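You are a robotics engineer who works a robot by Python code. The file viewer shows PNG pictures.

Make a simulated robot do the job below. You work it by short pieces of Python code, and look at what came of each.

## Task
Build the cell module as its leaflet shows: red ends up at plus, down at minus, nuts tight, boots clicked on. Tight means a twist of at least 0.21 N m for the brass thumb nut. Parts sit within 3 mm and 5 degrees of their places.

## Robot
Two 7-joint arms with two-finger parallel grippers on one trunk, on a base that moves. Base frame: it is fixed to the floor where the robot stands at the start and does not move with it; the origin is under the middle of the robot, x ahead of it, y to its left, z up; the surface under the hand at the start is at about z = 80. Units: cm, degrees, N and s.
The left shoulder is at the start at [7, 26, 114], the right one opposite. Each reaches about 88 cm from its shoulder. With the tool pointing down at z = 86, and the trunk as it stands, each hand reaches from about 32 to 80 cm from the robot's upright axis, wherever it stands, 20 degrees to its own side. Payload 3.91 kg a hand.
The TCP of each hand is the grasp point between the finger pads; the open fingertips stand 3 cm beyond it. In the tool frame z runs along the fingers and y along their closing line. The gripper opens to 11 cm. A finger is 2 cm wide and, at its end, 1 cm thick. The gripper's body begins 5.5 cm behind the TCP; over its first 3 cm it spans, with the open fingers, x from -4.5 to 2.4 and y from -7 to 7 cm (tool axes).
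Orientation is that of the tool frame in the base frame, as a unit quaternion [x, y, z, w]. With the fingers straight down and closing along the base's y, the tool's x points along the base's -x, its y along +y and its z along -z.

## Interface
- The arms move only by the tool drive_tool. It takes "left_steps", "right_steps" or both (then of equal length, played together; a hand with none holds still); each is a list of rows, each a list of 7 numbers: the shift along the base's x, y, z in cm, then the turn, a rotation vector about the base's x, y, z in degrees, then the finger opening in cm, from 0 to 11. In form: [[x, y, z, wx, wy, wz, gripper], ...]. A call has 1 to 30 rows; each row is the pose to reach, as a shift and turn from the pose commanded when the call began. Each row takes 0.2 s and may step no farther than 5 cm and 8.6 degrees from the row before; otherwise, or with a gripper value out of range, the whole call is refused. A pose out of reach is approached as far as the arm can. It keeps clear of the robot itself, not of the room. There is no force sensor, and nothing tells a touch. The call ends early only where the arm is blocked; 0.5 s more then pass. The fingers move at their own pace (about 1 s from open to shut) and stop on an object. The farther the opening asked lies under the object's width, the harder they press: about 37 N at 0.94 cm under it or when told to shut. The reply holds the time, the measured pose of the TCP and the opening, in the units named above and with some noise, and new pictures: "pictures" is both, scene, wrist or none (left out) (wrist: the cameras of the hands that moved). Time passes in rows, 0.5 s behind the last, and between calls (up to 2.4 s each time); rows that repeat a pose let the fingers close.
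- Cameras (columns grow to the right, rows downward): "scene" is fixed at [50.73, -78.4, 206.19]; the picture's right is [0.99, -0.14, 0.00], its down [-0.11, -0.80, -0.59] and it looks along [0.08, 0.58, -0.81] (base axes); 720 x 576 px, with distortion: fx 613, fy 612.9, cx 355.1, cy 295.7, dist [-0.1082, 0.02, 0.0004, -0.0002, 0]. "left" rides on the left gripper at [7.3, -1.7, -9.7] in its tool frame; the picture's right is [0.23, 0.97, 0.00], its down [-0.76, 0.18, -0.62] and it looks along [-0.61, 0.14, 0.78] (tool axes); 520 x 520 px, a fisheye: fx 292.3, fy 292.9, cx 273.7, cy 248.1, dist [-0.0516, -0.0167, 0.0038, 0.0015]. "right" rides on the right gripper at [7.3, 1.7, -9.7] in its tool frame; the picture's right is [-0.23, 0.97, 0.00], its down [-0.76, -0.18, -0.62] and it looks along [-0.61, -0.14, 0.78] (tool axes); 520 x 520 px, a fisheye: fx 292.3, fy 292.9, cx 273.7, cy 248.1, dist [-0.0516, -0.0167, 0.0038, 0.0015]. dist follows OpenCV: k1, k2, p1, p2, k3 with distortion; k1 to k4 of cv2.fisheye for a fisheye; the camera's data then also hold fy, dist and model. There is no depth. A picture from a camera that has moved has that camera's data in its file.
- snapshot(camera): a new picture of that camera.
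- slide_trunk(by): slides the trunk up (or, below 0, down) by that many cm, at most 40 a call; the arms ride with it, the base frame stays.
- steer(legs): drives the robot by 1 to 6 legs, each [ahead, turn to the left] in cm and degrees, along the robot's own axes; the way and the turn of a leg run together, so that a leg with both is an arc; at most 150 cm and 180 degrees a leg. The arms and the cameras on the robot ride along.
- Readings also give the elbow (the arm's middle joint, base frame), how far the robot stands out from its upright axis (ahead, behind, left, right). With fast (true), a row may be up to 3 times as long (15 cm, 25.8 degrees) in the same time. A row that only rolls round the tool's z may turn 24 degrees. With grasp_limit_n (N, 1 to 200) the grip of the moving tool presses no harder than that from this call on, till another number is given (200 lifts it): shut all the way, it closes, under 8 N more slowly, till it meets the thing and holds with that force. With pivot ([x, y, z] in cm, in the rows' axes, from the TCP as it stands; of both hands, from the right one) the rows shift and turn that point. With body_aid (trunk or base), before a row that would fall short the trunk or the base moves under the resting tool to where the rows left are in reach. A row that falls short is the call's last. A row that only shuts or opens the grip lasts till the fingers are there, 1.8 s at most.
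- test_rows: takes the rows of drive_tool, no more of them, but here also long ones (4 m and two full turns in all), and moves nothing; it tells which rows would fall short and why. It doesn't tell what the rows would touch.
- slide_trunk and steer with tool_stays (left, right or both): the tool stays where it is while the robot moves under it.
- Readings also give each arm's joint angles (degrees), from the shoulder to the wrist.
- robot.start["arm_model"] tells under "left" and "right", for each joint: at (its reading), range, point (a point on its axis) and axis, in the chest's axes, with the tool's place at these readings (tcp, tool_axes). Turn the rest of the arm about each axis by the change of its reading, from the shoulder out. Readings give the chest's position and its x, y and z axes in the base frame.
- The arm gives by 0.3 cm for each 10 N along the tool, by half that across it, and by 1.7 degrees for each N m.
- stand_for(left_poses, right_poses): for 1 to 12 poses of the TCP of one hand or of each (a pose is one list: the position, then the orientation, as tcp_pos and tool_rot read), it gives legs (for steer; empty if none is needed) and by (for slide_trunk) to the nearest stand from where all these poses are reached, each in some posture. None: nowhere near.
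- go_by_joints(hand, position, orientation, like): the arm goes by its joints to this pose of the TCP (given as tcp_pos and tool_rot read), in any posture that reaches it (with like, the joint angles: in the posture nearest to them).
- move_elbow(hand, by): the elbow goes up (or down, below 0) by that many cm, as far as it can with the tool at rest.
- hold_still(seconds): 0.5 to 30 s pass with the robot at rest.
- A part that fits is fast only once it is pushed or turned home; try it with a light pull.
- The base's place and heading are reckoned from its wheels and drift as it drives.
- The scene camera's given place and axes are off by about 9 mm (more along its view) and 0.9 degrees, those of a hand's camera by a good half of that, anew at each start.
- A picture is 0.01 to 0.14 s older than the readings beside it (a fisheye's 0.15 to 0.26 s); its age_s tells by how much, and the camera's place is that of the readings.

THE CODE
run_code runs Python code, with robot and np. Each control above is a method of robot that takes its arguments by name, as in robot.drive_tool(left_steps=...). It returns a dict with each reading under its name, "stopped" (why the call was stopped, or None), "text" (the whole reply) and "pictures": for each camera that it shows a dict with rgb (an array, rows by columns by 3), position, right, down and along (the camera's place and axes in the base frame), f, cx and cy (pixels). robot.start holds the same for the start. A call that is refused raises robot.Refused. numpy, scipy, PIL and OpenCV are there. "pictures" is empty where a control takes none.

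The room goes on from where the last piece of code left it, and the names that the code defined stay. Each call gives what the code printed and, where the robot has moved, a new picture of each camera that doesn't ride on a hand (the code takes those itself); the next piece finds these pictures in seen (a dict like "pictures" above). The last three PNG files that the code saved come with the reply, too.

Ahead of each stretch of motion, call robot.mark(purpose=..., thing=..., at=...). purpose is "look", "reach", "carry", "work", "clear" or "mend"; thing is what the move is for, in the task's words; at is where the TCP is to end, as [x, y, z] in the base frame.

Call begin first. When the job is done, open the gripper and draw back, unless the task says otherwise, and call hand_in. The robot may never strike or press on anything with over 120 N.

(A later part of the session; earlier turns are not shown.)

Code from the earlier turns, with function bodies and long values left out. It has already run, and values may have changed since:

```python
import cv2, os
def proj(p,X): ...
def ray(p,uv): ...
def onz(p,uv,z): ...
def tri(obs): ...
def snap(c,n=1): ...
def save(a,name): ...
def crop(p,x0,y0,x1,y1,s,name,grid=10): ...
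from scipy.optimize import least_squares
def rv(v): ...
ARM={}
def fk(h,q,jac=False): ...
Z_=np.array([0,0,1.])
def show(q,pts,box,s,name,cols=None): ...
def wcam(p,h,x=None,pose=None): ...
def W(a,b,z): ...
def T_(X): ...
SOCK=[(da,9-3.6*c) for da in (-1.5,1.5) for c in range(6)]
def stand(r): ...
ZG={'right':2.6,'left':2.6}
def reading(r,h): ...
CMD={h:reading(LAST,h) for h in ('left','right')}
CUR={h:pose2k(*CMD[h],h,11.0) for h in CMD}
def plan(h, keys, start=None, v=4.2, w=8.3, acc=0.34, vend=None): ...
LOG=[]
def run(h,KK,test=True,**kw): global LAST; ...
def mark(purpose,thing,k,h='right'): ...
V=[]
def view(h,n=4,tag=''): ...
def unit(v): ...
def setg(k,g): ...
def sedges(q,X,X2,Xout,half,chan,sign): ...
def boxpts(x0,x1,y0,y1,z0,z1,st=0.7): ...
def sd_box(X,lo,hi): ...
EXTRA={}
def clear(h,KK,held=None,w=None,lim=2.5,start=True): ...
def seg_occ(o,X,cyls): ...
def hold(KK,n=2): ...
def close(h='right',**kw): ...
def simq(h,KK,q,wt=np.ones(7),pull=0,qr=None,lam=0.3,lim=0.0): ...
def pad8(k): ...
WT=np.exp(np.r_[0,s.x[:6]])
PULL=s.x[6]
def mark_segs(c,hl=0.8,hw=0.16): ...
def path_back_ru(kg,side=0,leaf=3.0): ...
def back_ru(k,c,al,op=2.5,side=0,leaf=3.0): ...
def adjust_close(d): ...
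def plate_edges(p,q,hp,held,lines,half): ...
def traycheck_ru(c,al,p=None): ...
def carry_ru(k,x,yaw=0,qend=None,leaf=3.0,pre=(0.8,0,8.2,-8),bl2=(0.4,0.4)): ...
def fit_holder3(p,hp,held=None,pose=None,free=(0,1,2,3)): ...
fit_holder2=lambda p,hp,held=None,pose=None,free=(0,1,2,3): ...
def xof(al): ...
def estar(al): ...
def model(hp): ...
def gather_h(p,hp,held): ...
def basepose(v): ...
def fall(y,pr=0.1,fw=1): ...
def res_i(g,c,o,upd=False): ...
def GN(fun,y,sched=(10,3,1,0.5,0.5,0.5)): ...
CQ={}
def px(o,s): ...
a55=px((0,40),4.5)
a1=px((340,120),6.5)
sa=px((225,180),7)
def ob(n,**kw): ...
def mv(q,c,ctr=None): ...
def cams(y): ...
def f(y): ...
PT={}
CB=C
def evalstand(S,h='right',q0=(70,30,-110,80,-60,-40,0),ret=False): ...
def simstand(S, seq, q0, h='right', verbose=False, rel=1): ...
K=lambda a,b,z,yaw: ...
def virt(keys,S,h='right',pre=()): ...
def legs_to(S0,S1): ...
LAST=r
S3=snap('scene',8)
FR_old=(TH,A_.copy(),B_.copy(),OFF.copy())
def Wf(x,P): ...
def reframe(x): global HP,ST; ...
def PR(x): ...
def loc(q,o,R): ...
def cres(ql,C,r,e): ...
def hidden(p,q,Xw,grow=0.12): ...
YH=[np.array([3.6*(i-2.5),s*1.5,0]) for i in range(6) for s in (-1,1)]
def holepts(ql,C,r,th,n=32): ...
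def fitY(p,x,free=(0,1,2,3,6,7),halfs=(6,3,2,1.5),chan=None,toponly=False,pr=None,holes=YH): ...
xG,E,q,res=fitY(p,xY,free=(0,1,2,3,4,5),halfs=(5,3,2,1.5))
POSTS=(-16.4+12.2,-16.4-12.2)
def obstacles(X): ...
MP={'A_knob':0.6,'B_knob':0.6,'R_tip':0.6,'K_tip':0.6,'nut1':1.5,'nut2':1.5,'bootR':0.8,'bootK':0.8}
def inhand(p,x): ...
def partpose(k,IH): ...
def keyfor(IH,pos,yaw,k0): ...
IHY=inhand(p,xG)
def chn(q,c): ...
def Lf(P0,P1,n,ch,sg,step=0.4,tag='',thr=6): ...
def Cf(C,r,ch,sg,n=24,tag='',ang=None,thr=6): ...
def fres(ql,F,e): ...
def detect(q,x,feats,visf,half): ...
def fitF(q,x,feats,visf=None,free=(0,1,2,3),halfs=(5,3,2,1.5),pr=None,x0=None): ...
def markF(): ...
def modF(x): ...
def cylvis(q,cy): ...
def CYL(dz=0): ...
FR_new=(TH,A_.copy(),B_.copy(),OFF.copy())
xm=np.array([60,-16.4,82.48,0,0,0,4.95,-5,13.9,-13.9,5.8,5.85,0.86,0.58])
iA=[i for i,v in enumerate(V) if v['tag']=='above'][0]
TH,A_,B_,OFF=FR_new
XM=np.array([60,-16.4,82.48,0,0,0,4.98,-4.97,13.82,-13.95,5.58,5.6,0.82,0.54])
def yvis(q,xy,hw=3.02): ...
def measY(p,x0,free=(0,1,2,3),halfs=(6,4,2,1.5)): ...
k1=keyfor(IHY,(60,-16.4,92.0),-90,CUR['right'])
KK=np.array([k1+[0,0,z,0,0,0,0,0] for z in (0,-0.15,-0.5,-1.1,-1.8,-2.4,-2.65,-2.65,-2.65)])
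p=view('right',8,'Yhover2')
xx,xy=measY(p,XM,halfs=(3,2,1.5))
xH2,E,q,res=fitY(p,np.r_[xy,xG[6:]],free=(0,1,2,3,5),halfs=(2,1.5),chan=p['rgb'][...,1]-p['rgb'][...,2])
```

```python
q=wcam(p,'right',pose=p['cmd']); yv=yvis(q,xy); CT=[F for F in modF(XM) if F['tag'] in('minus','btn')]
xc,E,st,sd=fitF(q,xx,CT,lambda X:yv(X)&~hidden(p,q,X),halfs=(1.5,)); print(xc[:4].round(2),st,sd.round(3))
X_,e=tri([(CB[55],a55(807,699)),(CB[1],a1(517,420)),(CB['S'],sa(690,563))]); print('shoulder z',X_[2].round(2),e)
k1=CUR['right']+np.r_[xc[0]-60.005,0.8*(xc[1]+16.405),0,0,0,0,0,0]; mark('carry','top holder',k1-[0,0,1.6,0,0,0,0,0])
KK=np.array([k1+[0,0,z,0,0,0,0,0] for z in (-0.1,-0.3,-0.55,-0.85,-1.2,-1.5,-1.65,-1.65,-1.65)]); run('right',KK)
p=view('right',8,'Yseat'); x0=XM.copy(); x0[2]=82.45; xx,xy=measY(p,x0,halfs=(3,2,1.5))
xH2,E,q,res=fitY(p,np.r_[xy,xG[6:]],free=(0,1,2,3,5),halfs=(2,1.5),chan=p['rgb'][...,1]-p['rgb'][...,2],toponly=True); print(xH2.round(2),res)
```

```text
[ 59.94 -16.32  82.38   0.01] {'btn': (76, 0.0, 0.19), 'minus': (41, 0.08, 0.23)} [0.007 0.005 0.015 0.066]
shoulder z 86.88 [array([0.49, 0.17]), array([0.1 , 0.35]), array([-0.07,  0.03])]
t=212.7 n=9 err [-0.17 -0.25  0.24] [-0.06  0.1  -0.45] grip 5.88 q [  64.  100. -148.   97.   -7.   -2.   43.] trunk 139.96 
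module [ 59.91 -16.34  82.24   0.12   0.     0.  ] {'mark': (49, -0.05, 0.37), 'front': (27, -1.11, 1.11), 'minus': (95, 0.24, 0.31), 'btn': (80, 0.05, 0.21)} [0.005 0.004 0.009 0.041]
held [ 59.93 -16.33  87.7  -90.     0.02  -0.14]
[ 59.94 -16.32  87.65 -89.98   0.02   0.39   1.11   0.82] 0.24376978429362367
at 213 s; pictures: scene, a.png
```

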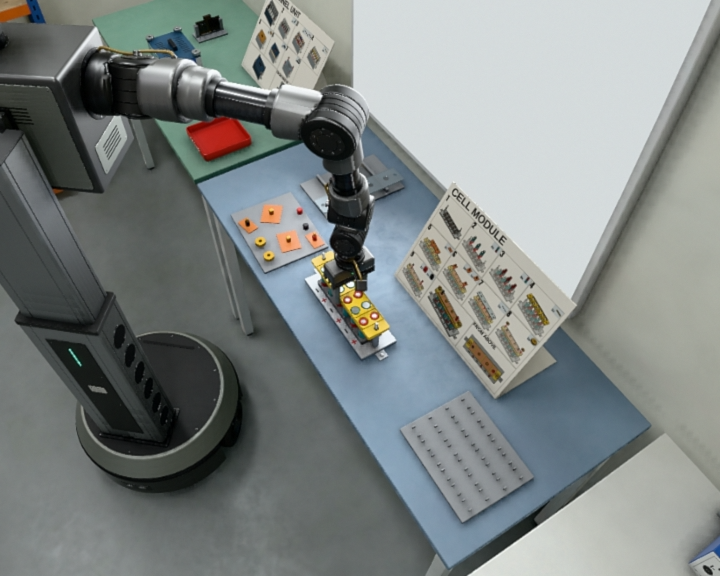

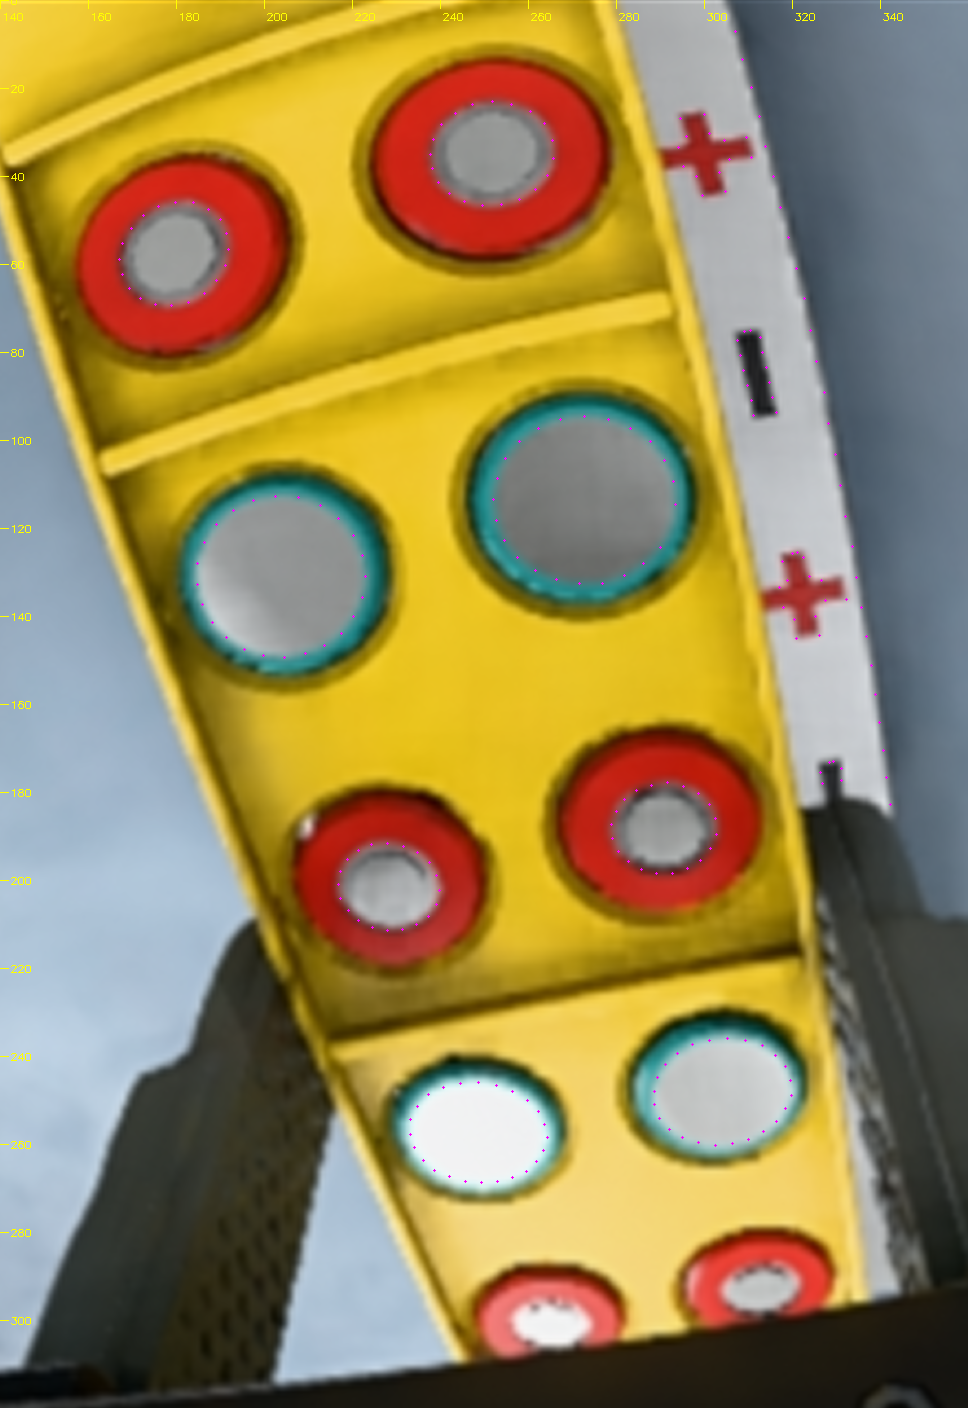

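```python
iS=len(V)-1; pS=V[iS]; qS=wcam(pS,'right',pose=pS['cmd']); xS=partpose(pS['k'],IHY)
def rect(q,x,z,u0,u1,v0,v1,s,grid=1):
    o,R=PR(x); U,Vv=np.meshgrid(np.arange(int((u1-u0)*s))/s+u0,v1-np.arange(int((v1-v0)*s))/s)
    uv=proj(q,o+np.stack([U,Vv,np.full_like(U,z)],-1)@R.T).astype(np.float32)
    b=np.clip(cv2.remap(q['rgb'].astype(np.float32),uv[...,0],uv[...,1],cv2.INTER_CUBIC),0,255).astype(np.uint8).copy()
    if grid:
        for u in np.arange(np.ceil(u0/grid)*grid,u1,grid):
            X=int(round((u-u0)*s)); cv2.line(b,(X,0),(X,8),(255,0,255),1); cv2.putText(b,f'{u:g}',(X+2,20),0,0.4,(255,0,255),1)
        for v in np.arange(np.ceil(v0/grid)*grid,v1,grid):
            Y=int(round((v1-v)*s)); cv2.line(b,(0,Y),(8,Y),(255,0,255),1); cv2.putText(b,f'{v:g}',(10,Y+4),0,0.4,(255,0,255),1)
    return b
save(np.concatenate([rect(qS,xS,z,-3,12,-3.6,3.6,95) for z in (0.1,0.55)]),'a.png')
```

```text
at 213 s; pictures: a.png
```

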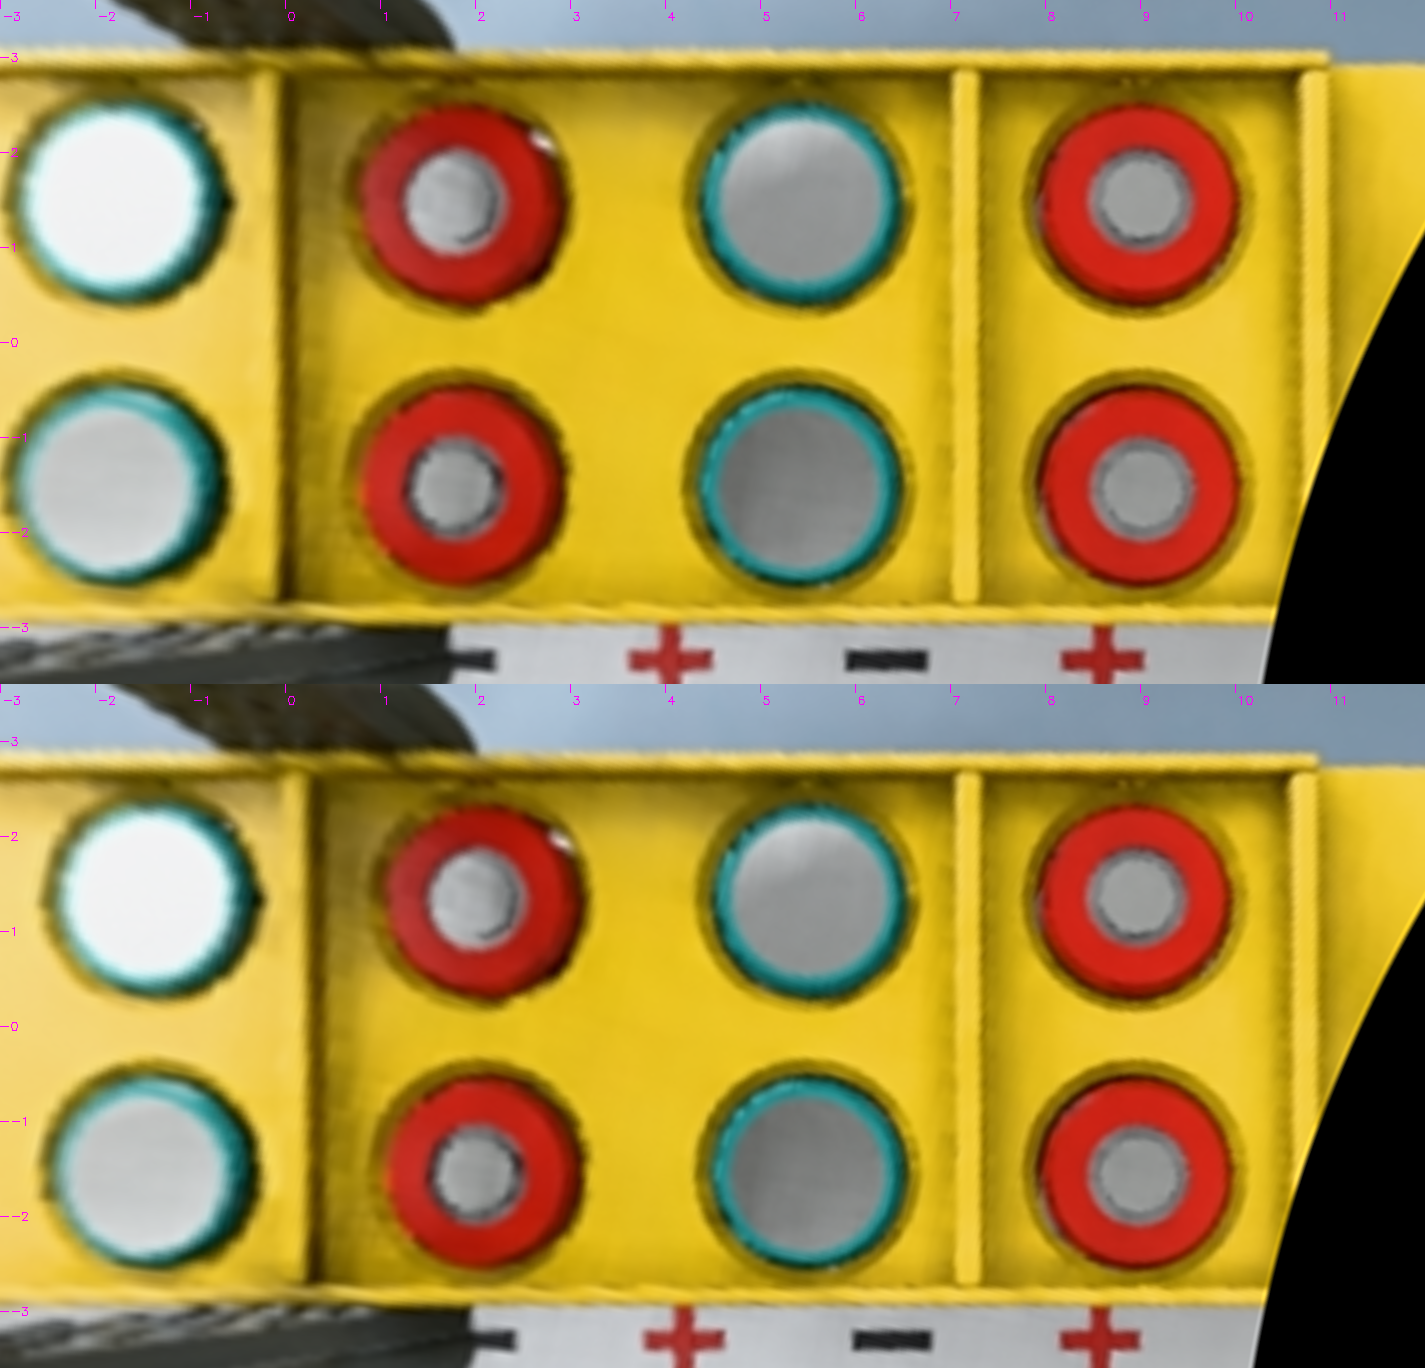

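```python
def pyaw(ns):
    P=np.array([PT[n][:2] for n in ns]); d=(P[1]-P[0])+(P[2]-P[3]); return P.mean(0),np.degrees(np.arctan2(d[1],d[0]))
PL={'A':pyaw(['A_fl','A_fr','A_nr','A_nl']),'B':pyaw(['B_f','B_r','B_n','B_l']),'R':pyaw(['R_fl','R_fr','R_nr','R_nl']),'K':pyaw(['K_fl','K_fr','K_nr','K_nl'])}; print(PL)
EXTRA['yellow']=lambda X:sd_box(X,[57,-30.2,86.9],[63,-2.6,88.3])
k0=setg(CUR['right'],7.2); mark('clear','top holder',k0+[0,0,5,0,0,0,0,0]); run('right',k0[None],test=False)
c,yw=PL['A']; kg=np.array([c[0]-0.1,c[1],81.4,yw,0,-180,3.2,0]); del MP['A_knob']
KK=hold(plan('right',[list(k0+[0,0,7,0,0,0,0,0])+[(0.6,0.3)],list(kg+[0.3,-1.5,12,3,0,0,0,0])+[(0.35,0.6)],kg]),2)
print(len(KK),clear('right',KK[:8],w=7.2,lim=2),clear('right',KK[5:],w=3.2,lim=3,start=False))
mark('reach','link plate',kg); run('right',KK)
p=view('right',8,'Apre'); q=wcam(p,'right',pose=p['cmd']); crop(q,100,60,440,320,4,'a.png',20)
```

```text
{'A': (array([57.59456084, 11.12032079]), np.float64(-103.68811970863031)), 'B': (array([58.26128233, 22.82806372]), np.float64(-123.33788604106185)), 'R': (array([63.89144458,  7.9708496 ]), np.float64(-90.00622813684467)), 'K': (array([50.67080021, 22.14891496]), np.float64(-79.86740411583271))}
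t=213.4 n=1 err [-0.14 -0.38  0.18] [-0.02  0.26 -0.45] grip 7.28 q [  64.   99. -148.   97.   -6.   -2.   43.] trunk 140.03 
14 {('finger', 'cells'): (0.98, 0.0), ('finger', 'yellow'): (0.53, 0.0)} {('finger', 'mat'): (0.45, 6.0), ('finger', 'table'): (1.4, 6.0)}
t=216.2 n=14 err [-0.1  -0.25  0.15] [-0.1   0.21 -0.  ] grip 3.19 q [  47.   72. -110.  110.  -32.  -30.   88.] trunk 139.7
at 216 s; pictures: scene, a.png
```

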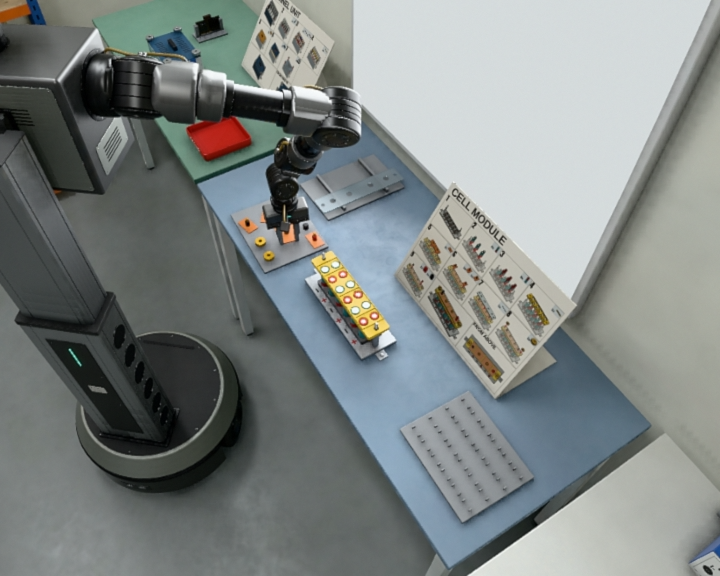

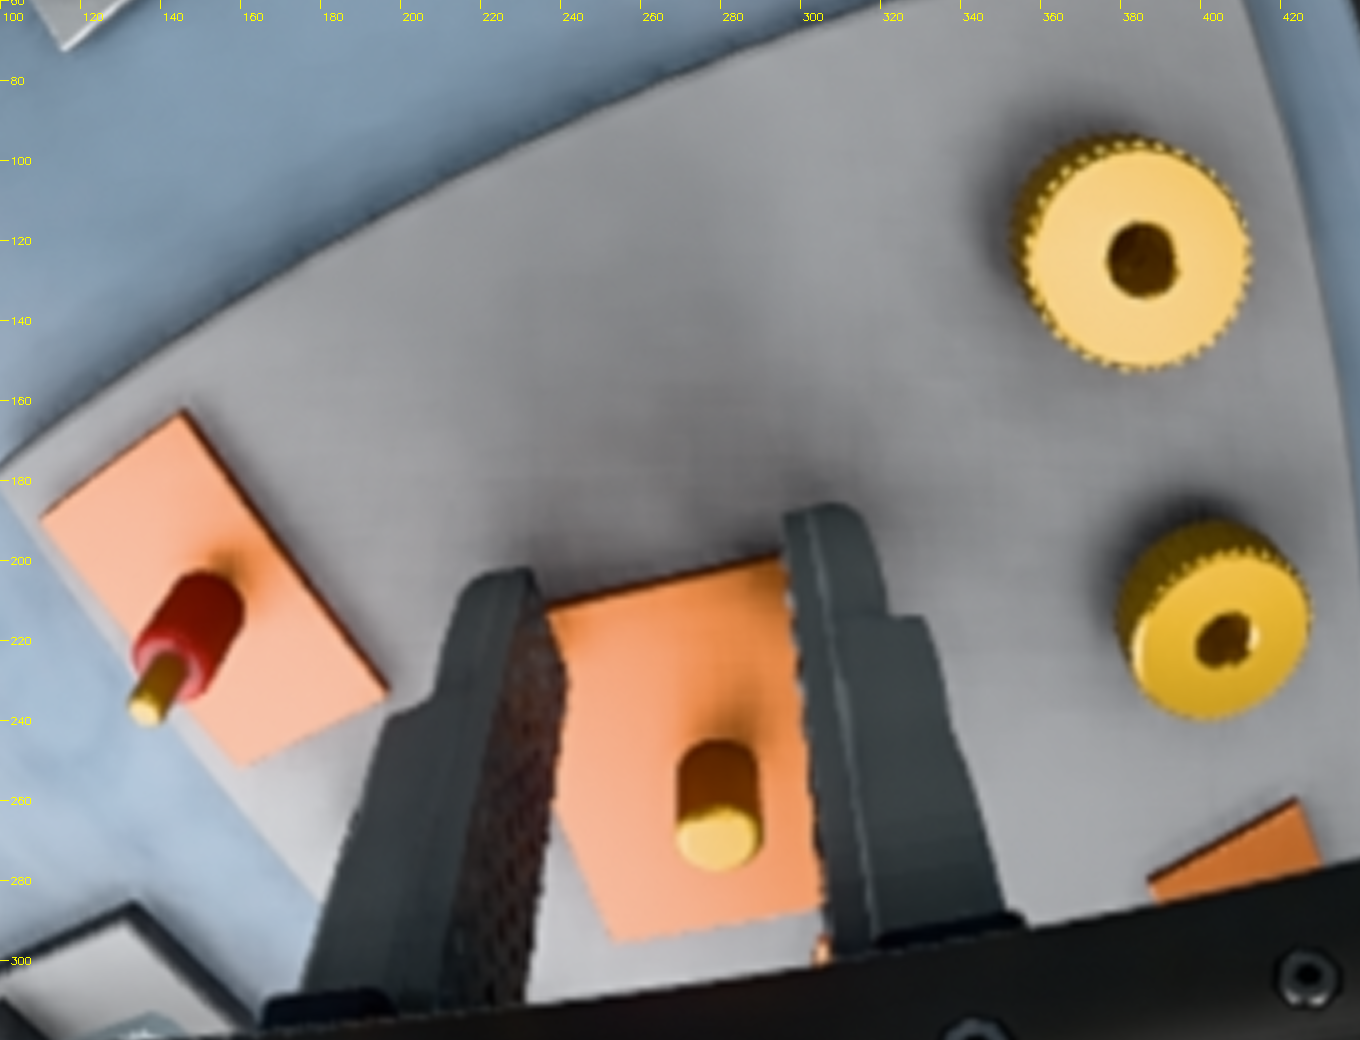

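```python
print(CUR['right'].round(2),T_(CMD['right'][0]).round(2),T_(reading(LAST,'right')[0]).round(2),ZG,p.get('age_s'))
print(KK.round(1))
p2=view('right',8,'Apre'); q2=wcam(p2,'right',pose=p2['cmd'])
show(q2,[proj(q2,np.array([W(*v) for v in PT.values()]))],(100,60,440,320),4,'a.png')
```

```text
[  57.49   11.12   81.4  -103.69    0.   -180.      3.2     0.  ] [57.49 11.12 84.4 ] [57.4  10.87 84.55] {'right': 3.0, 'left': 2.6} 0.181
[[  59.9  -16.4   88.3  -90.3    0.  -180.     7.2    0. ]
 [  59.9  -15.5   91.7  -90.6    0.  -180.     7.1    0. ]
 [  59.6  -11.8   93.3  -92.1    0.  -180.     6.5    0. ]
 [  59.2   -7.7   93.5  -93.8    0.  -180.     5.9    0. ]
 [  58.9   -3.6   93.4  -95.4    0.  -180.     5.2    0. ]
 [  58.5    0.5   93.4  -97.     0.  -180.     4.6    0. ]
 [  58.2    4.6   93.   -98.8    0.  -180.     4.     0. ]
 [  57.9    8.2   91.1 -100.6    0.  -180.     3.5    0. ]
 [  57.7   10.2   87.6 -102.1    0.  -180.     3.2    0. ]
 [  57.6   10.8   84.2 -103.     0.  -180.     3.2    0. ]
 [  57.5   11.    82.1 -103.5    0.  -180.     3.2    0. ]
 [  57.5   11.1   81.4 -103.7    0.  -180.     3.2    0. ]
 [  57.5   11.1   81.4 -103.7    0.  -180.     3.2    0. ]
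 [  57.5   11.1   81.4 -103.7    0.  -180.     3.2    0. ]]
at 216 s; pictures: a.png
```

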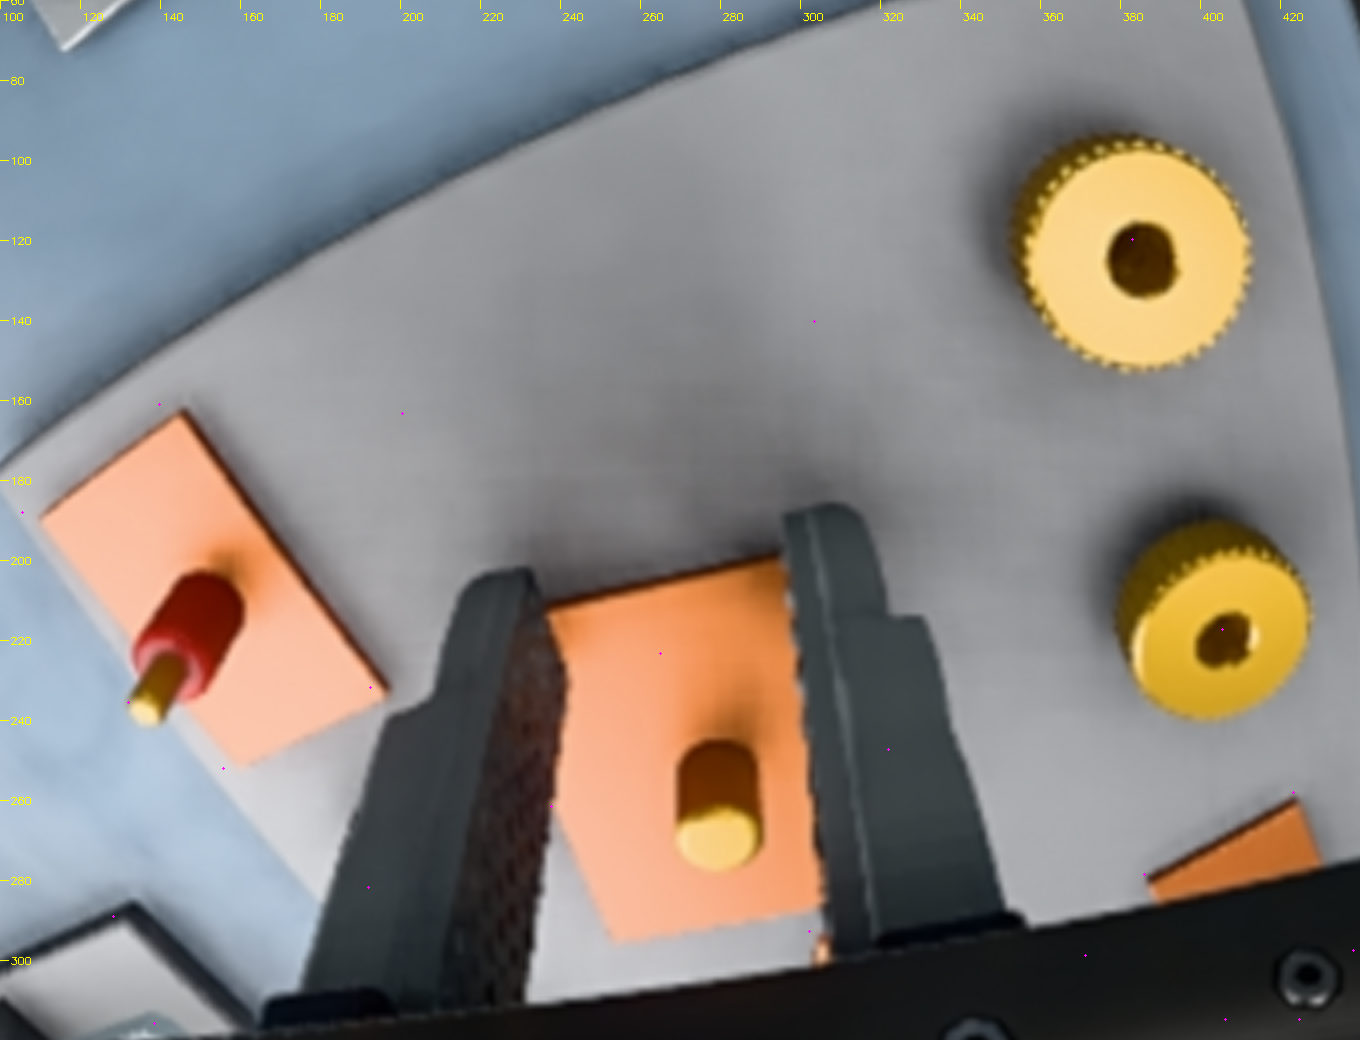

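```python
S4=snap('scene',8)
save(np.concatenate([crop(S3,225,185,335,280,6,None,0),crop(S4,225,185,335,280,6,None,0)],1),'b.png')
def plateF(L,Wd,z=0,ch='rb',step=0.3):
    F=[]
    for s in (-1,1):
        F+=[Lf([s*L/2,-Wd/2+0.25,z],[s*L/2,Wd/2-0.25,z],[s,0,0],ch,-1,step,'u%+d'%s,10),Lf([-L/2+0.25,s*Wd/2,z],[L/2-0.25,s*Wd/2,z],[0,s,0],ch,-1,step,'v%+d'%s,10)]
    return F
def pvis(p,q,x,cyl):
    o=PR(x)[0]; c=T_(o); cy=[(c[0],c[1],r+0.05,c[2]-0.1,c[2]+h+0.05) for r,h in cyl]
    return lambda X:~hidden(p,q,X,0.1)&~seg_occ(q['position'],X,cy)
p=p2; q=q2
kb=T_(onz(q,(279.5,253),80.95)); kt=T_(onz(q,(279.5,269),82.55)); print(kb.round(2),kt.round(2))
xA=np.array([kt[0],kt[1],80.9,-103,0,0,6.8,5.4])
xA,E,st,sd=fitF(q,xA,lambda x:plateF(x[6],x[7]),pvis(p,q,xA,[(0.6,1.6)]),free=(0,1,2,3),halfs=(8,5,3,2,1.5)); print(xA.round(2),st,sd.round(2))
xR=np.array([63.7,8.1,80.9,-90,0,0,5.4,3.2])
xR,E2,st,sd=fitF(q,xR,lambda x:plateF(x[6],x[7]),pvis(p,q,xR,[(0.6,1.6),(0.3,2.6)]),free=(0,1,2,3),halfs=(8,5,3,2,1.5)); print(xR.round(2),st,sd.round(2))
show(q,E+E2,(100,150,340,320),5.5,'a.png')
```

```text
[58.36 14.35 80.95] [58.3  14.21 82.55]
[  58.39   14.36   80.87 -102.06    0.      0.      6.8     5.4 ] {'u-1': (4, 0.03, 0.11), 'u+1': (10, -0.02, 0.06), 'v+1': (8, 0.01, 0.04)} [0.03 0.03 0.05 0.49]
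[ 63.66   8.21  80.93 -89.73   0.     0.     5.4    3.2 ] {'u-1': (10, -0.08, 0.08), 'v-1': (17, 0.23, 0.25), 'u+1': (10, -0.06, 0.07), 'v+1': (11, 0.68, 0.68)} [0.02 0.01 0.03 0.32]
at 216 s; pictures: b.png, a.png
```

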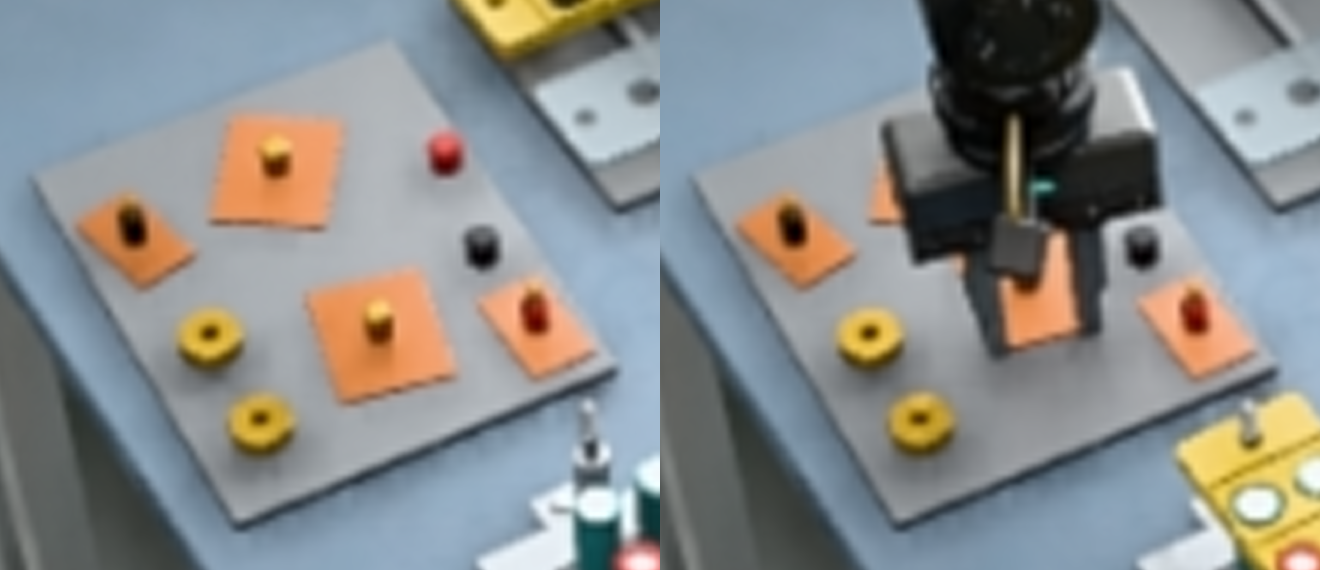

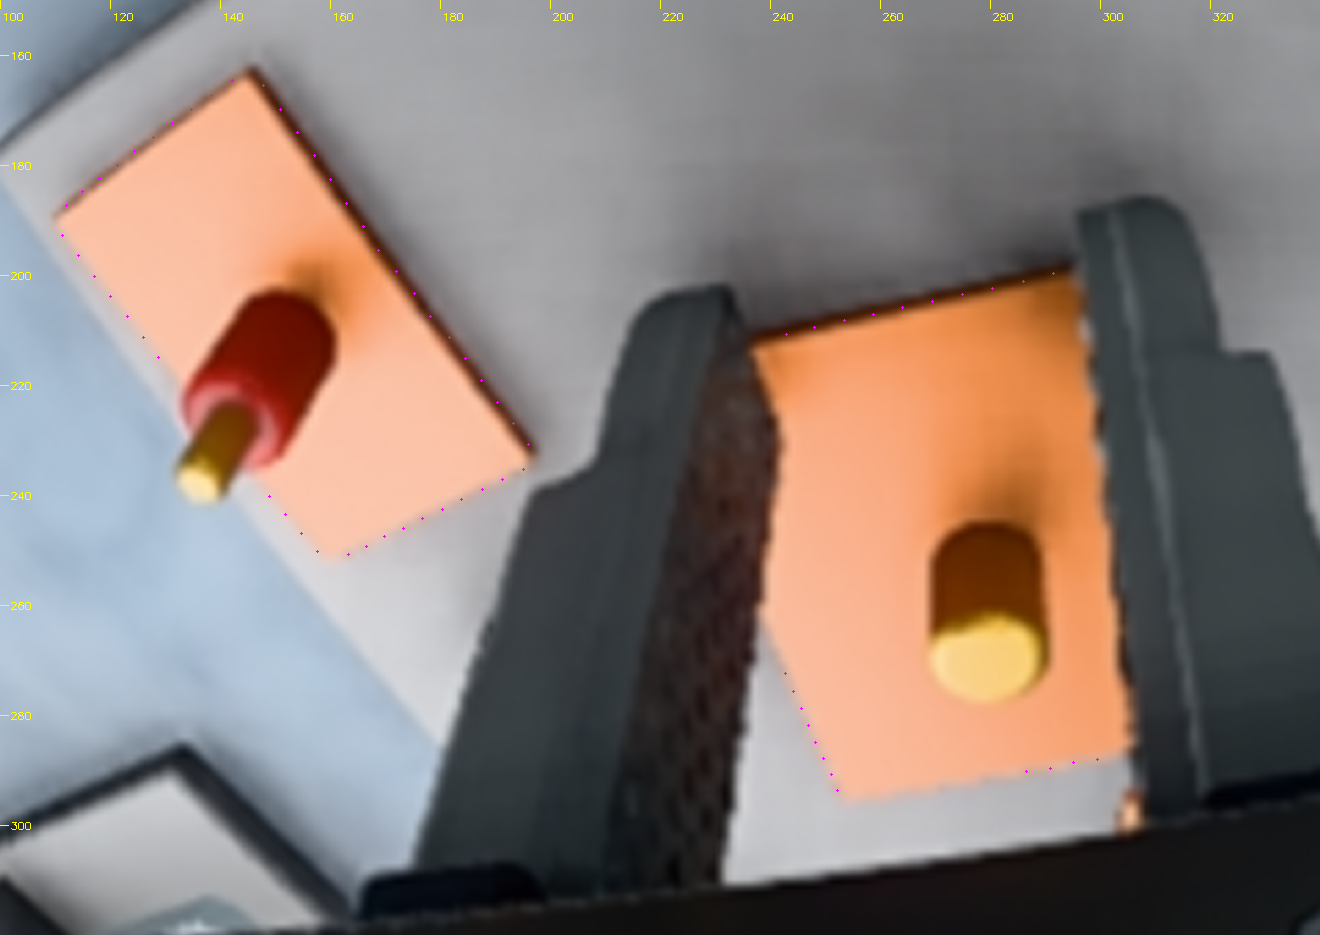

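```python
qa=np.array(LOG[-2][5]); qb=np.array(LOG[-1][5]); ST=stand(LAST); print(np.round(ST,1))
def toW(pc): return T_(W(ST[0],ST[1],ST[3])+rv([0,0,TH+ST[2]])@pc)
for qq in (qa,qb):
    pp,RR,pts,J=fk('right',qq,True); print(qq,toW(pp+3*RR[:,2]).round(1),np.linalg.svd(J)[1].round(1),'elbow',toW(pts[3]).round(0))
Q,w=simq('right',np.r_[k0[None],KK],qa,WT,PULL,ARM['right']['q0'],lim=0.5); print(w)
for qq in Q[1::2]: 
    pp,RR,pts,J=fk('right',qq,True); print(qq.round(0),np.linalg.svd(J)[1][-1].round(1))
for s in np.linspace(0,1,6):
    pp,RR,pts=fk('right',qa+(qb-qa)*s); print(s,toW(pp+3*RR[:,2]).round(1))
print(LAST['text'])
```

```text
[  6.8  22.5  50.  139.7]
[  63.7   99.3 -147.8   96.7   -6.2   -2.5   43. ] [ 59.7 -16.6  86.4] [92.1 63.6 28.3 14.5 10.3  6.9] elbow [ 57. -17. 139.]
[  46.9   72.  -110.4  109.9  -31.9  -29.5   87.7] [57.4 10.7 81.6] [87.8 74.2 25.3 22.5 10.9  7.7] elbow [ 64.  -4. 129.]
0.0013421541237268698
[  61.  103. -140.   99.  -12.   -3.   41.] 8.1
[  58.  109. -129.  105.  -20.   -4.   40.] 9.0
[  57.  110. -122.  112.  -26.   -9.   45.] 8.8
[  58.  108. -119.  117.  -31.  -14.   52.] 8.3
[  59.  104. -117.  121.  -35.  -19.   61.] 7.8
[  60.   99. -114.  124.  -40.  -22.   70.] 7.3
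[  61.   93. -113.  126.  -44.  -26.   80.] 7.0
[  62.   86. -113.  124.  -45.  -28.   88.] 7.0
[  60.   79. -116.  120.  -40.  -30.   90.] 7.2
[  56.   74. -118.  114.  -33.  -30.   90.] 7.5
[  55.   71. -120.  111.  -30.  -29.   89.] 7.8
[  54.   70. -120.  110.  -29.  -29.   89.] 7.9
[  54.   70. -121.  110.  -29.  -29.   89.] 7.9
[  55.   70. -121.  110.  -29.  -29.   90.] 7.9
0.0 [ 59.7 -16.6  86.4]
0.2 [ 61.1 -11.6  85.2]
0.4 [61.4 -6.1 84. ]
0.6000000000000001 [60.9 -0.6 82.9]
0.8 [59.5  5.1 82.1]
1.0 [57.4 10.7 81.6]
time_s: 216.2
left_tcp_pos: [-17.46, 85.07, 134.81]
left_tool_rot: [-0.615, 0.788, 0.0, 0.0]
left_grip_width: 11.02
left_joint angles: [128.7, 26.3, -119.9, 83.3, -84.2, 35.1, 139.7]
left_elbow: [-34.54, 67.55, 160.34]
right_tcp_pos: [46.6, 35.05, 84.55]
right_tool_rot: [0.779, -0.627, 0.0, 0.002]
right_grip_width: 3.19
right_joint angles: [46.9, 72.0, -110.4, 109.9, -31.9, -29.5, 87.7]
right_elbow: [59.64, 25.02, 129.01]
right joints allow a turn about the tool's z of: [80.0, -260.0]
trunk travel left (down, up): [-90.7, 3.3]
robot x, y, heading: [-3.89, 23.22, 75.9]
stands out: [62.1, 28.4, 48.6, 68.5]
chest position: [-3.94, 23.27, 139.7]
chest axes: [[0.2414, 0.9704, -0.0001], [-0.9704, 0.2414, 0.0001], [0.0001, 0.0001, 1.0]]
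at 216 s; pictures: none, as the robot has not moved
```

```python
kg=np.array([58.37,14.33,81.45,-102.1,0,-180,3.2,0]); k0=CUR['right'].copy(); mark('mend','link plate',kg)
KK=hold(plan('right',[list(k0+(kg-k0)*0.4+[0,0,0.9,0,0,0,0,0])+[(0.9,0.9)],kg],v=1.0),2); print(KK[:,:3].round(2)); run('right',KK)
p=view('right',8,'Apre2'); q=wcam(p,'right',pose=p['cmd'])
xA2,E,st,sd=fitF(q,xA,lambda x:plateF(x[6],x[7]),pvis(p,q,xA,[(0.6,1.6)]),free=(0,1,2,3),halfs=(5,3,2,1.5)); print(xA2.round(2),st,sd.round(2))
t,R=p['cmd']; FT=np.array([[x,y,z] for x in (-1,1) for y in (-1.6,1.6) for z in (3,)])
show(q,E+[proj(q,t+FT@R.T)],(160,110,380,320),5.5,'a.png')
```

```text
[[57.58 11.45 81.62]
 [57.78 12.18 81.88]
 [58.02 13.05 81.88]
 [58.22 13.78 81.68]
 [58.33 14.19 81.51]
 [58.37 14.33 81.45]
 [58.37 14.33 81.45]
 [58.37 14.33 81.45]]
t=218.1 n=8 err [-0.11 -0.3   0.2 ] [-0.05  0.1  -0.44] grip 3.19 q [  49.   68. -108.  109.  -37.  -29.   91.] trunk 139.7 
[  58.5    14.32   80.77 -101.79    0.      0.      6.8     5.4 ] {'u-1': (11, 0.09, 0.09), 'v-1': (8, -0.12, 0.12), 'u+1': (17, 0.04, 0.05), 'v+1': (8, -0.13, 0.13)} [0.01 0.01 0.02 0.18]
at 218 s; pictures: scene, a.png
```

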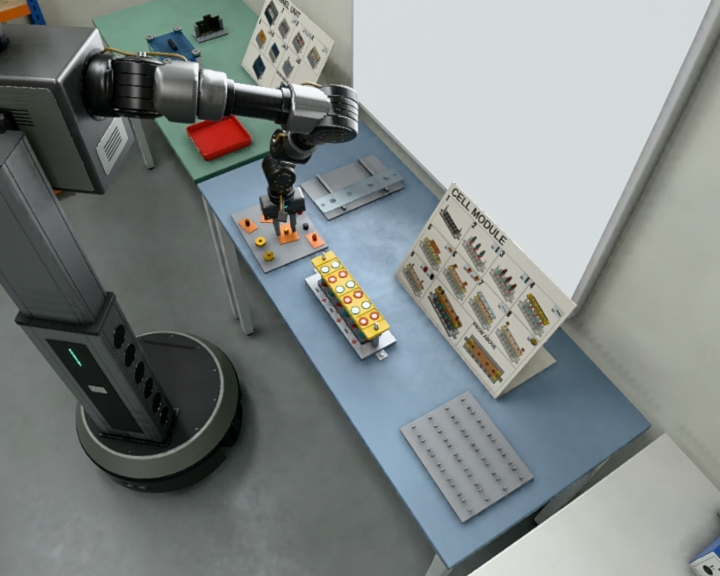

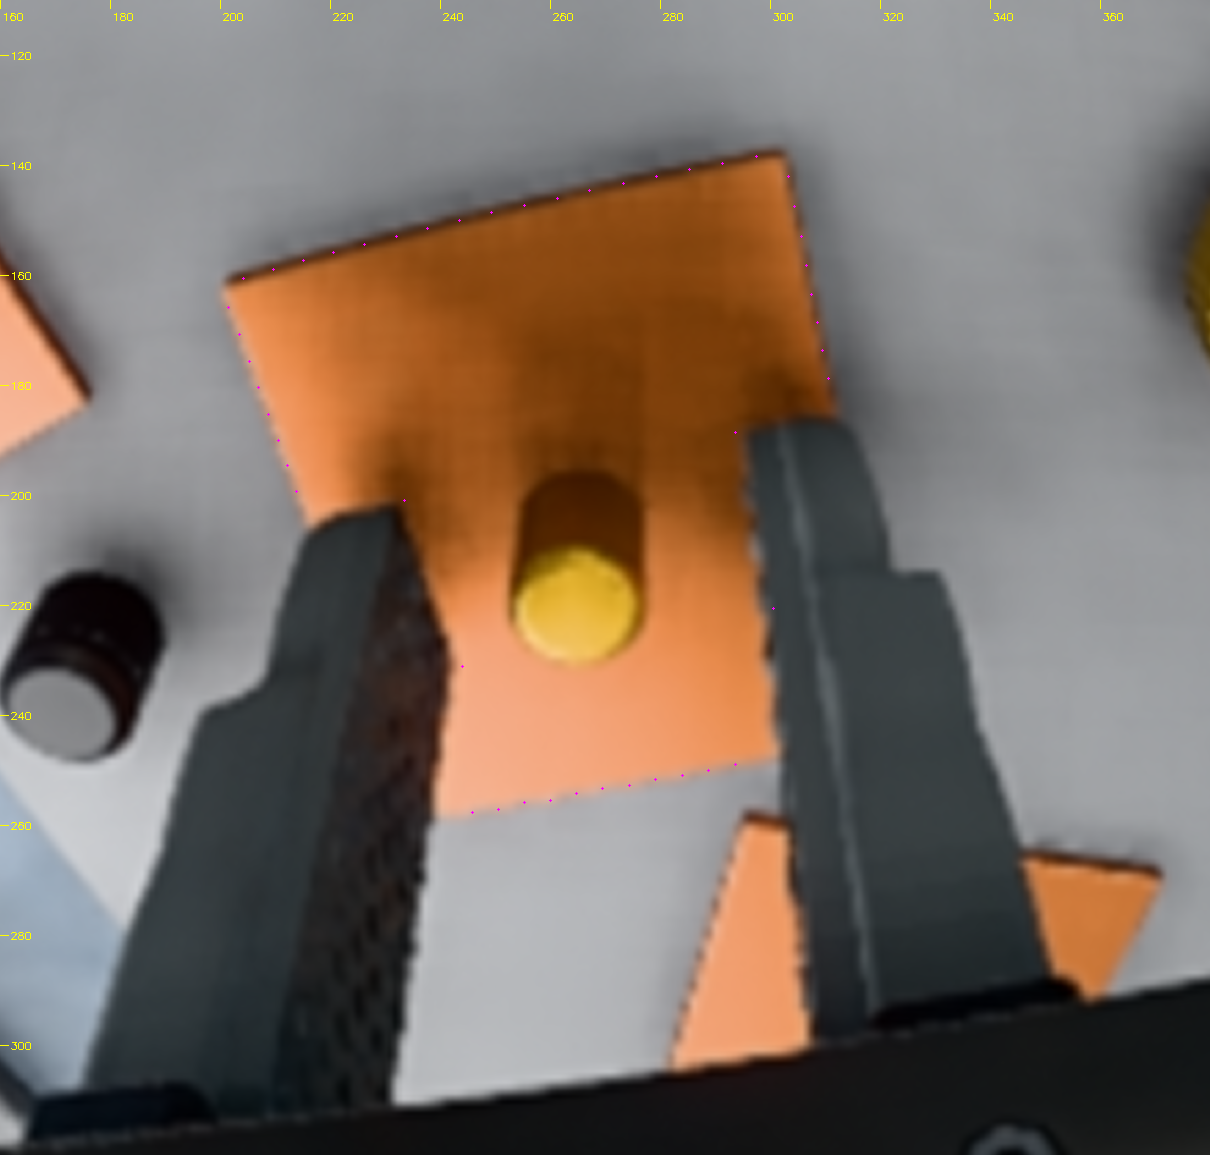

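```python
def topF(x):
    # origin: module centre at the cell tops. x[6]: half width, x[7]: rib top height
    F=[Cf([*SOCK[k],0],0.83,'rg',-1,24,'minus') if k%2==0 else Cf([*SOCK[k],0.0],0.55,'rg',1,20,'btn') for k in range(12)]
    for s in (-1,1): F.append(Lf([s*x[6],-10.6,x[7]],[s*x[6],10.6,x[7]],[s,0,0],'gb',-1,0.4,'side%+d'%s,12))
    return F
xT=np.array([59.92,-16.33,87.83,0,0,0,2.95,0.25]); vf=lambda X:~hidden(pS,qS,X)
xx,E,st,sd=fitF(qS,xT,topF,vf,free=(0,1,2,3,6,7),halfs=(3,2,1.5)); print(xx.round(2),st,sd.round(3)); XT=np.r_[60,-16.4,88.06,0,0,0,xx[6:]]
w=close(); assert 0.9<w<1.3,w
p=view('right',8,'Agrip'); q=wcam(p,'right',pose=p['cmd'])
xA3,E,st,sd=fitF(q,xA2,lambda x:plateF(x[6],x[7]),pvis(p,q,xA2,[(0.6,1.6)]),free=(0,1,2,3),halfs=(5,3,2,1.5)); print(xA3.round(2),st,sd.round(2))
IH=inhand(p,xA3); print(IH[0].round(2))
```

```text
[ 59.9  -16.35  87.86   0.     0.     0.     2.89   0.41] {'minus': (96, 0.1, 0.31), 'btn': (80, -0.13, 0.22), 'side-1': (22, 0.03, 0.13), 'side+1': (31, -0.0, 0.04)} [0.004 0.004 0.01  0.035 0.008 0.025]
t=218.9 n=1 err [-0.11 -0.3   0.18] [-0.05  0.1  -0.44] grip 1.19 q [  49.   68. -108.  109.  -37.  -29.   91.] trunk 139.7 
[  58.38   14.3    80.79 -101.99    0.      0.      6.8     5.4 ] {'u-1': (3, -0.04, 0.11), 'v-1': (22, -0.0, 0.06), 'u+1': (17, -0.01, 0.08), 'v+1': (13, 0.02, 0.12)} [0.01 0.01 0.02 0.11]
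[ 0.03 -0.01  3.66]
at 219 s; pictures: scene
```

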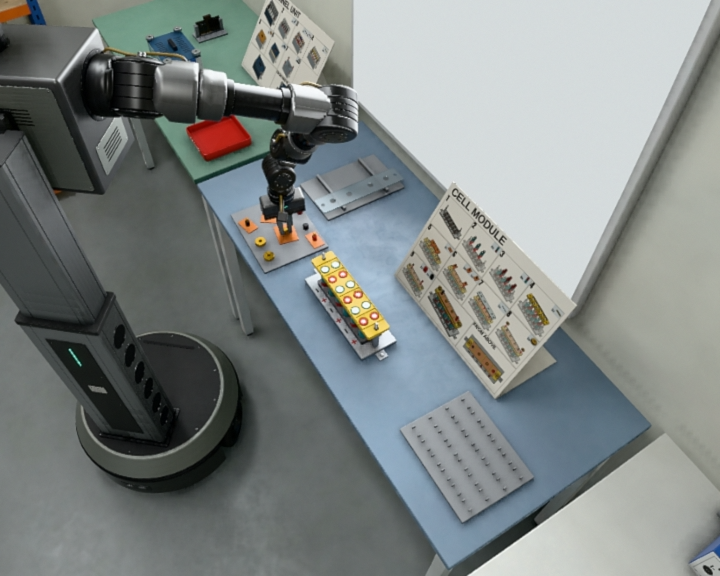

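```python
def transit(k1,zc,g1=None,up=3.0,down=3.5,v=3.4,acc=0.2,via=None):
    k0=CUR['right'].copy(); k1=pad8(k1).copy(); a=k0.copy(); a[2]=zc; b=k1.copy(); b[2]=zc
    if g1 is not None: a[6]=g1
    d=max(np.linalg.norm((k1-k0)[:2]),1e-3); r=min(0.5,5/d)
    f0=max(0.0,min(0.85,1-up/max(zc-k0[2],1e-3))); f1=max(0.0,min(0.85,1-down/max(zc-k1[2],1e-3)))
    keys=[list(a)+[(f0,r)]]+([list(pad8(via))+[(0.5,0.5)]] if via is not None else [])+[list(b)+[(r,f1)],k1]
    return hold(plan('right',keys,v=v,acc=acc),2)
def platept(IH,L,Wd): return IH[0]+boxpts(-L/2,L/2,-Wd/2,Wd/2,-0.2,0,0.4)@IH[1].T
COVER=[]
def measP(IH,L,Wd,bt,cyl,tag,halfs=(5,3,2,1.5),extra=()):
    p=view('right',8,tag); q=wcam(p,'right',pose=p['cmd']); xp=np.r_[partpose(p['k'],IH),L,Wd]
    xp,E1,s1,sd1=fitF(q,xp,lambda x:plateF(x[6],x[7],ch=None if False else 'rg'),pvis(p,q,xp,cyl),free=(0,1,3),halfs=(2,1.5))
    o,R=PR(xp); c=R.T@(q['position']-o); pv=pvis(p,q,xp,cyl)
    def vf(X):
        Xl=(X-o)@R; P=c+(Xl-c)*((-0.1-c[2])/(Xl[:,2]-c[2]))[:,None]; m=((np.abs(P[:,0])>L/2+0.1)|(np.abs(P[:,1])>Wd/2+0.1))&pv(X); Xw=T_(X)
        for b0,b1 in COVER: m&=~((Xw[:,1]>b0)&(Xw[:,1]<b1)&(np.abs(Xw[:,0]-60)<2.7))
        return m&~seg_occ(q['position'],X,CY2)
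    x0=XT.copy(); x0[:3]+=DM
    xm,E2,s2,sd2=fitF(q,x0,topF(XT)+list(extra),vf,halfs=halfs,pr=np.array([0,0,2.0,0.5,0,0,0,0]))
    om,Rm=PR(xm); tgt=T_(om+Rm@[0,bt+16.4,0]); d=np.r_[tgt-xp[:3],xm[3]-90-xp[3]]
    print(' plate',xp[:4].round(2),s1,'\n module',xm[:4].round(2),s2,sd2.round(3),'\n d',d.round(2)); show(q,E1+E2,(130,0,400,310),4.3,'a.png'); return d,xm,xp
CY2=[(60,b,0.35,88,90.2) for b in POSTS]; DM=np.array([-0.07,0.06,-0.15])
kh=keyfor(IH,(59.93,-12.74,88.95),-90,(60,-12.8,89,-90,0,-180,0)); mark('carry','link plate',kh-[0,0,0.9,0,0,0,0,0])
KK=transit(kh,94.5,up=3,down=2.5); print(len(KK),clear('right',KK,platept(IH,6.8,5.4),w=1.3,lim=2.5)); print(KK[:,:4].round(1).tolist())
```

```text
19 {('finger', 'table'): (1.45, 0.0), ('finger', 'mat'): (0.5, 0.0), ('held', 'table'): (0.59, 0.0), ('held', 'mat'): (-0.36, 0.0), ('held', 'parts'): (2.25, 0.0), ('held', 'cells'): (0.45, 17.0), ('held', 'yellow'): (0.45, 17.0), ('finger', 'cells'): (1.31, 17.0), ('finger', 'yellow'): (1.31, 17.0)}
[[58.4, 14.3, 82.3, -102.1], [58.4, 14.3, 83.9, -102.1], [58.4, 14.3, 86.4, -102.1], [58.4, 13.9, 89.5, -101.9], [58.5, 12.8, 92.5, -101.4], [58.6, 10.4, 94.4, -100.4], [58.8, 7.3, 94.5, -99.0], [59.0, 4.1, 94.5, -97.6], [59.1, 1.0, 94.5, -96.2], [59.3, -2.2, 94.5, -94.8], [59.5, -5.3, 94.5, -93.4], [59.7, -8.5, 94.5, -92.0], [59.8, -11.2, 94.0, -90.8], [59.9, -12.7, 92.5, -90.1], [59.9, -12.7, 90.9, -90.1], [59.9, -12.7, 89.9, -90.1], [59.9, -12.7, 89.6, -90.1], [59.9, -12.7, 89.6, -90.1], [59.9, -12.7, 89.6, -90.1]]
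at 219 s; pictures: none, as the robot has not moved
```

```python
run('right',KK)
d,xm,xp=measP(IH,6.8,5.4,-12.8,[(0.65,1.6)],'Ahover')
```

```text
t=222.8 n=19 err [-0.16 -0.27  0.08] [ 0.02 -0.26 -0.35] grip 1.19 q [  58.  104. -132.  106.  -16.   -8.   43.] trunk 139.91 
 plate [ 59.93 -12.79  88.95 -89.98] {'u-1': (2, 0.62, 0.62), 'v-1': (22, -0.03, 0.09), 'u+1': (17, 0.09, 0.22), 'v+1': (14, -0.09, 0.09)} 
 module [ 59.91 -16.28  87.96  -0.01] {'minus': (56, 0.05, 0.14), 'btn': (46, -0.17, 0.22), 'side-1': (26, 0.04, 0.11), 'side+1': (23, 0.11, 0.11)} [0.004 0.004 0.015 0.039] 
 d [-0.01  0.11 -0.99 -0.02]
at 223 s; pictures: scene, a.png
```

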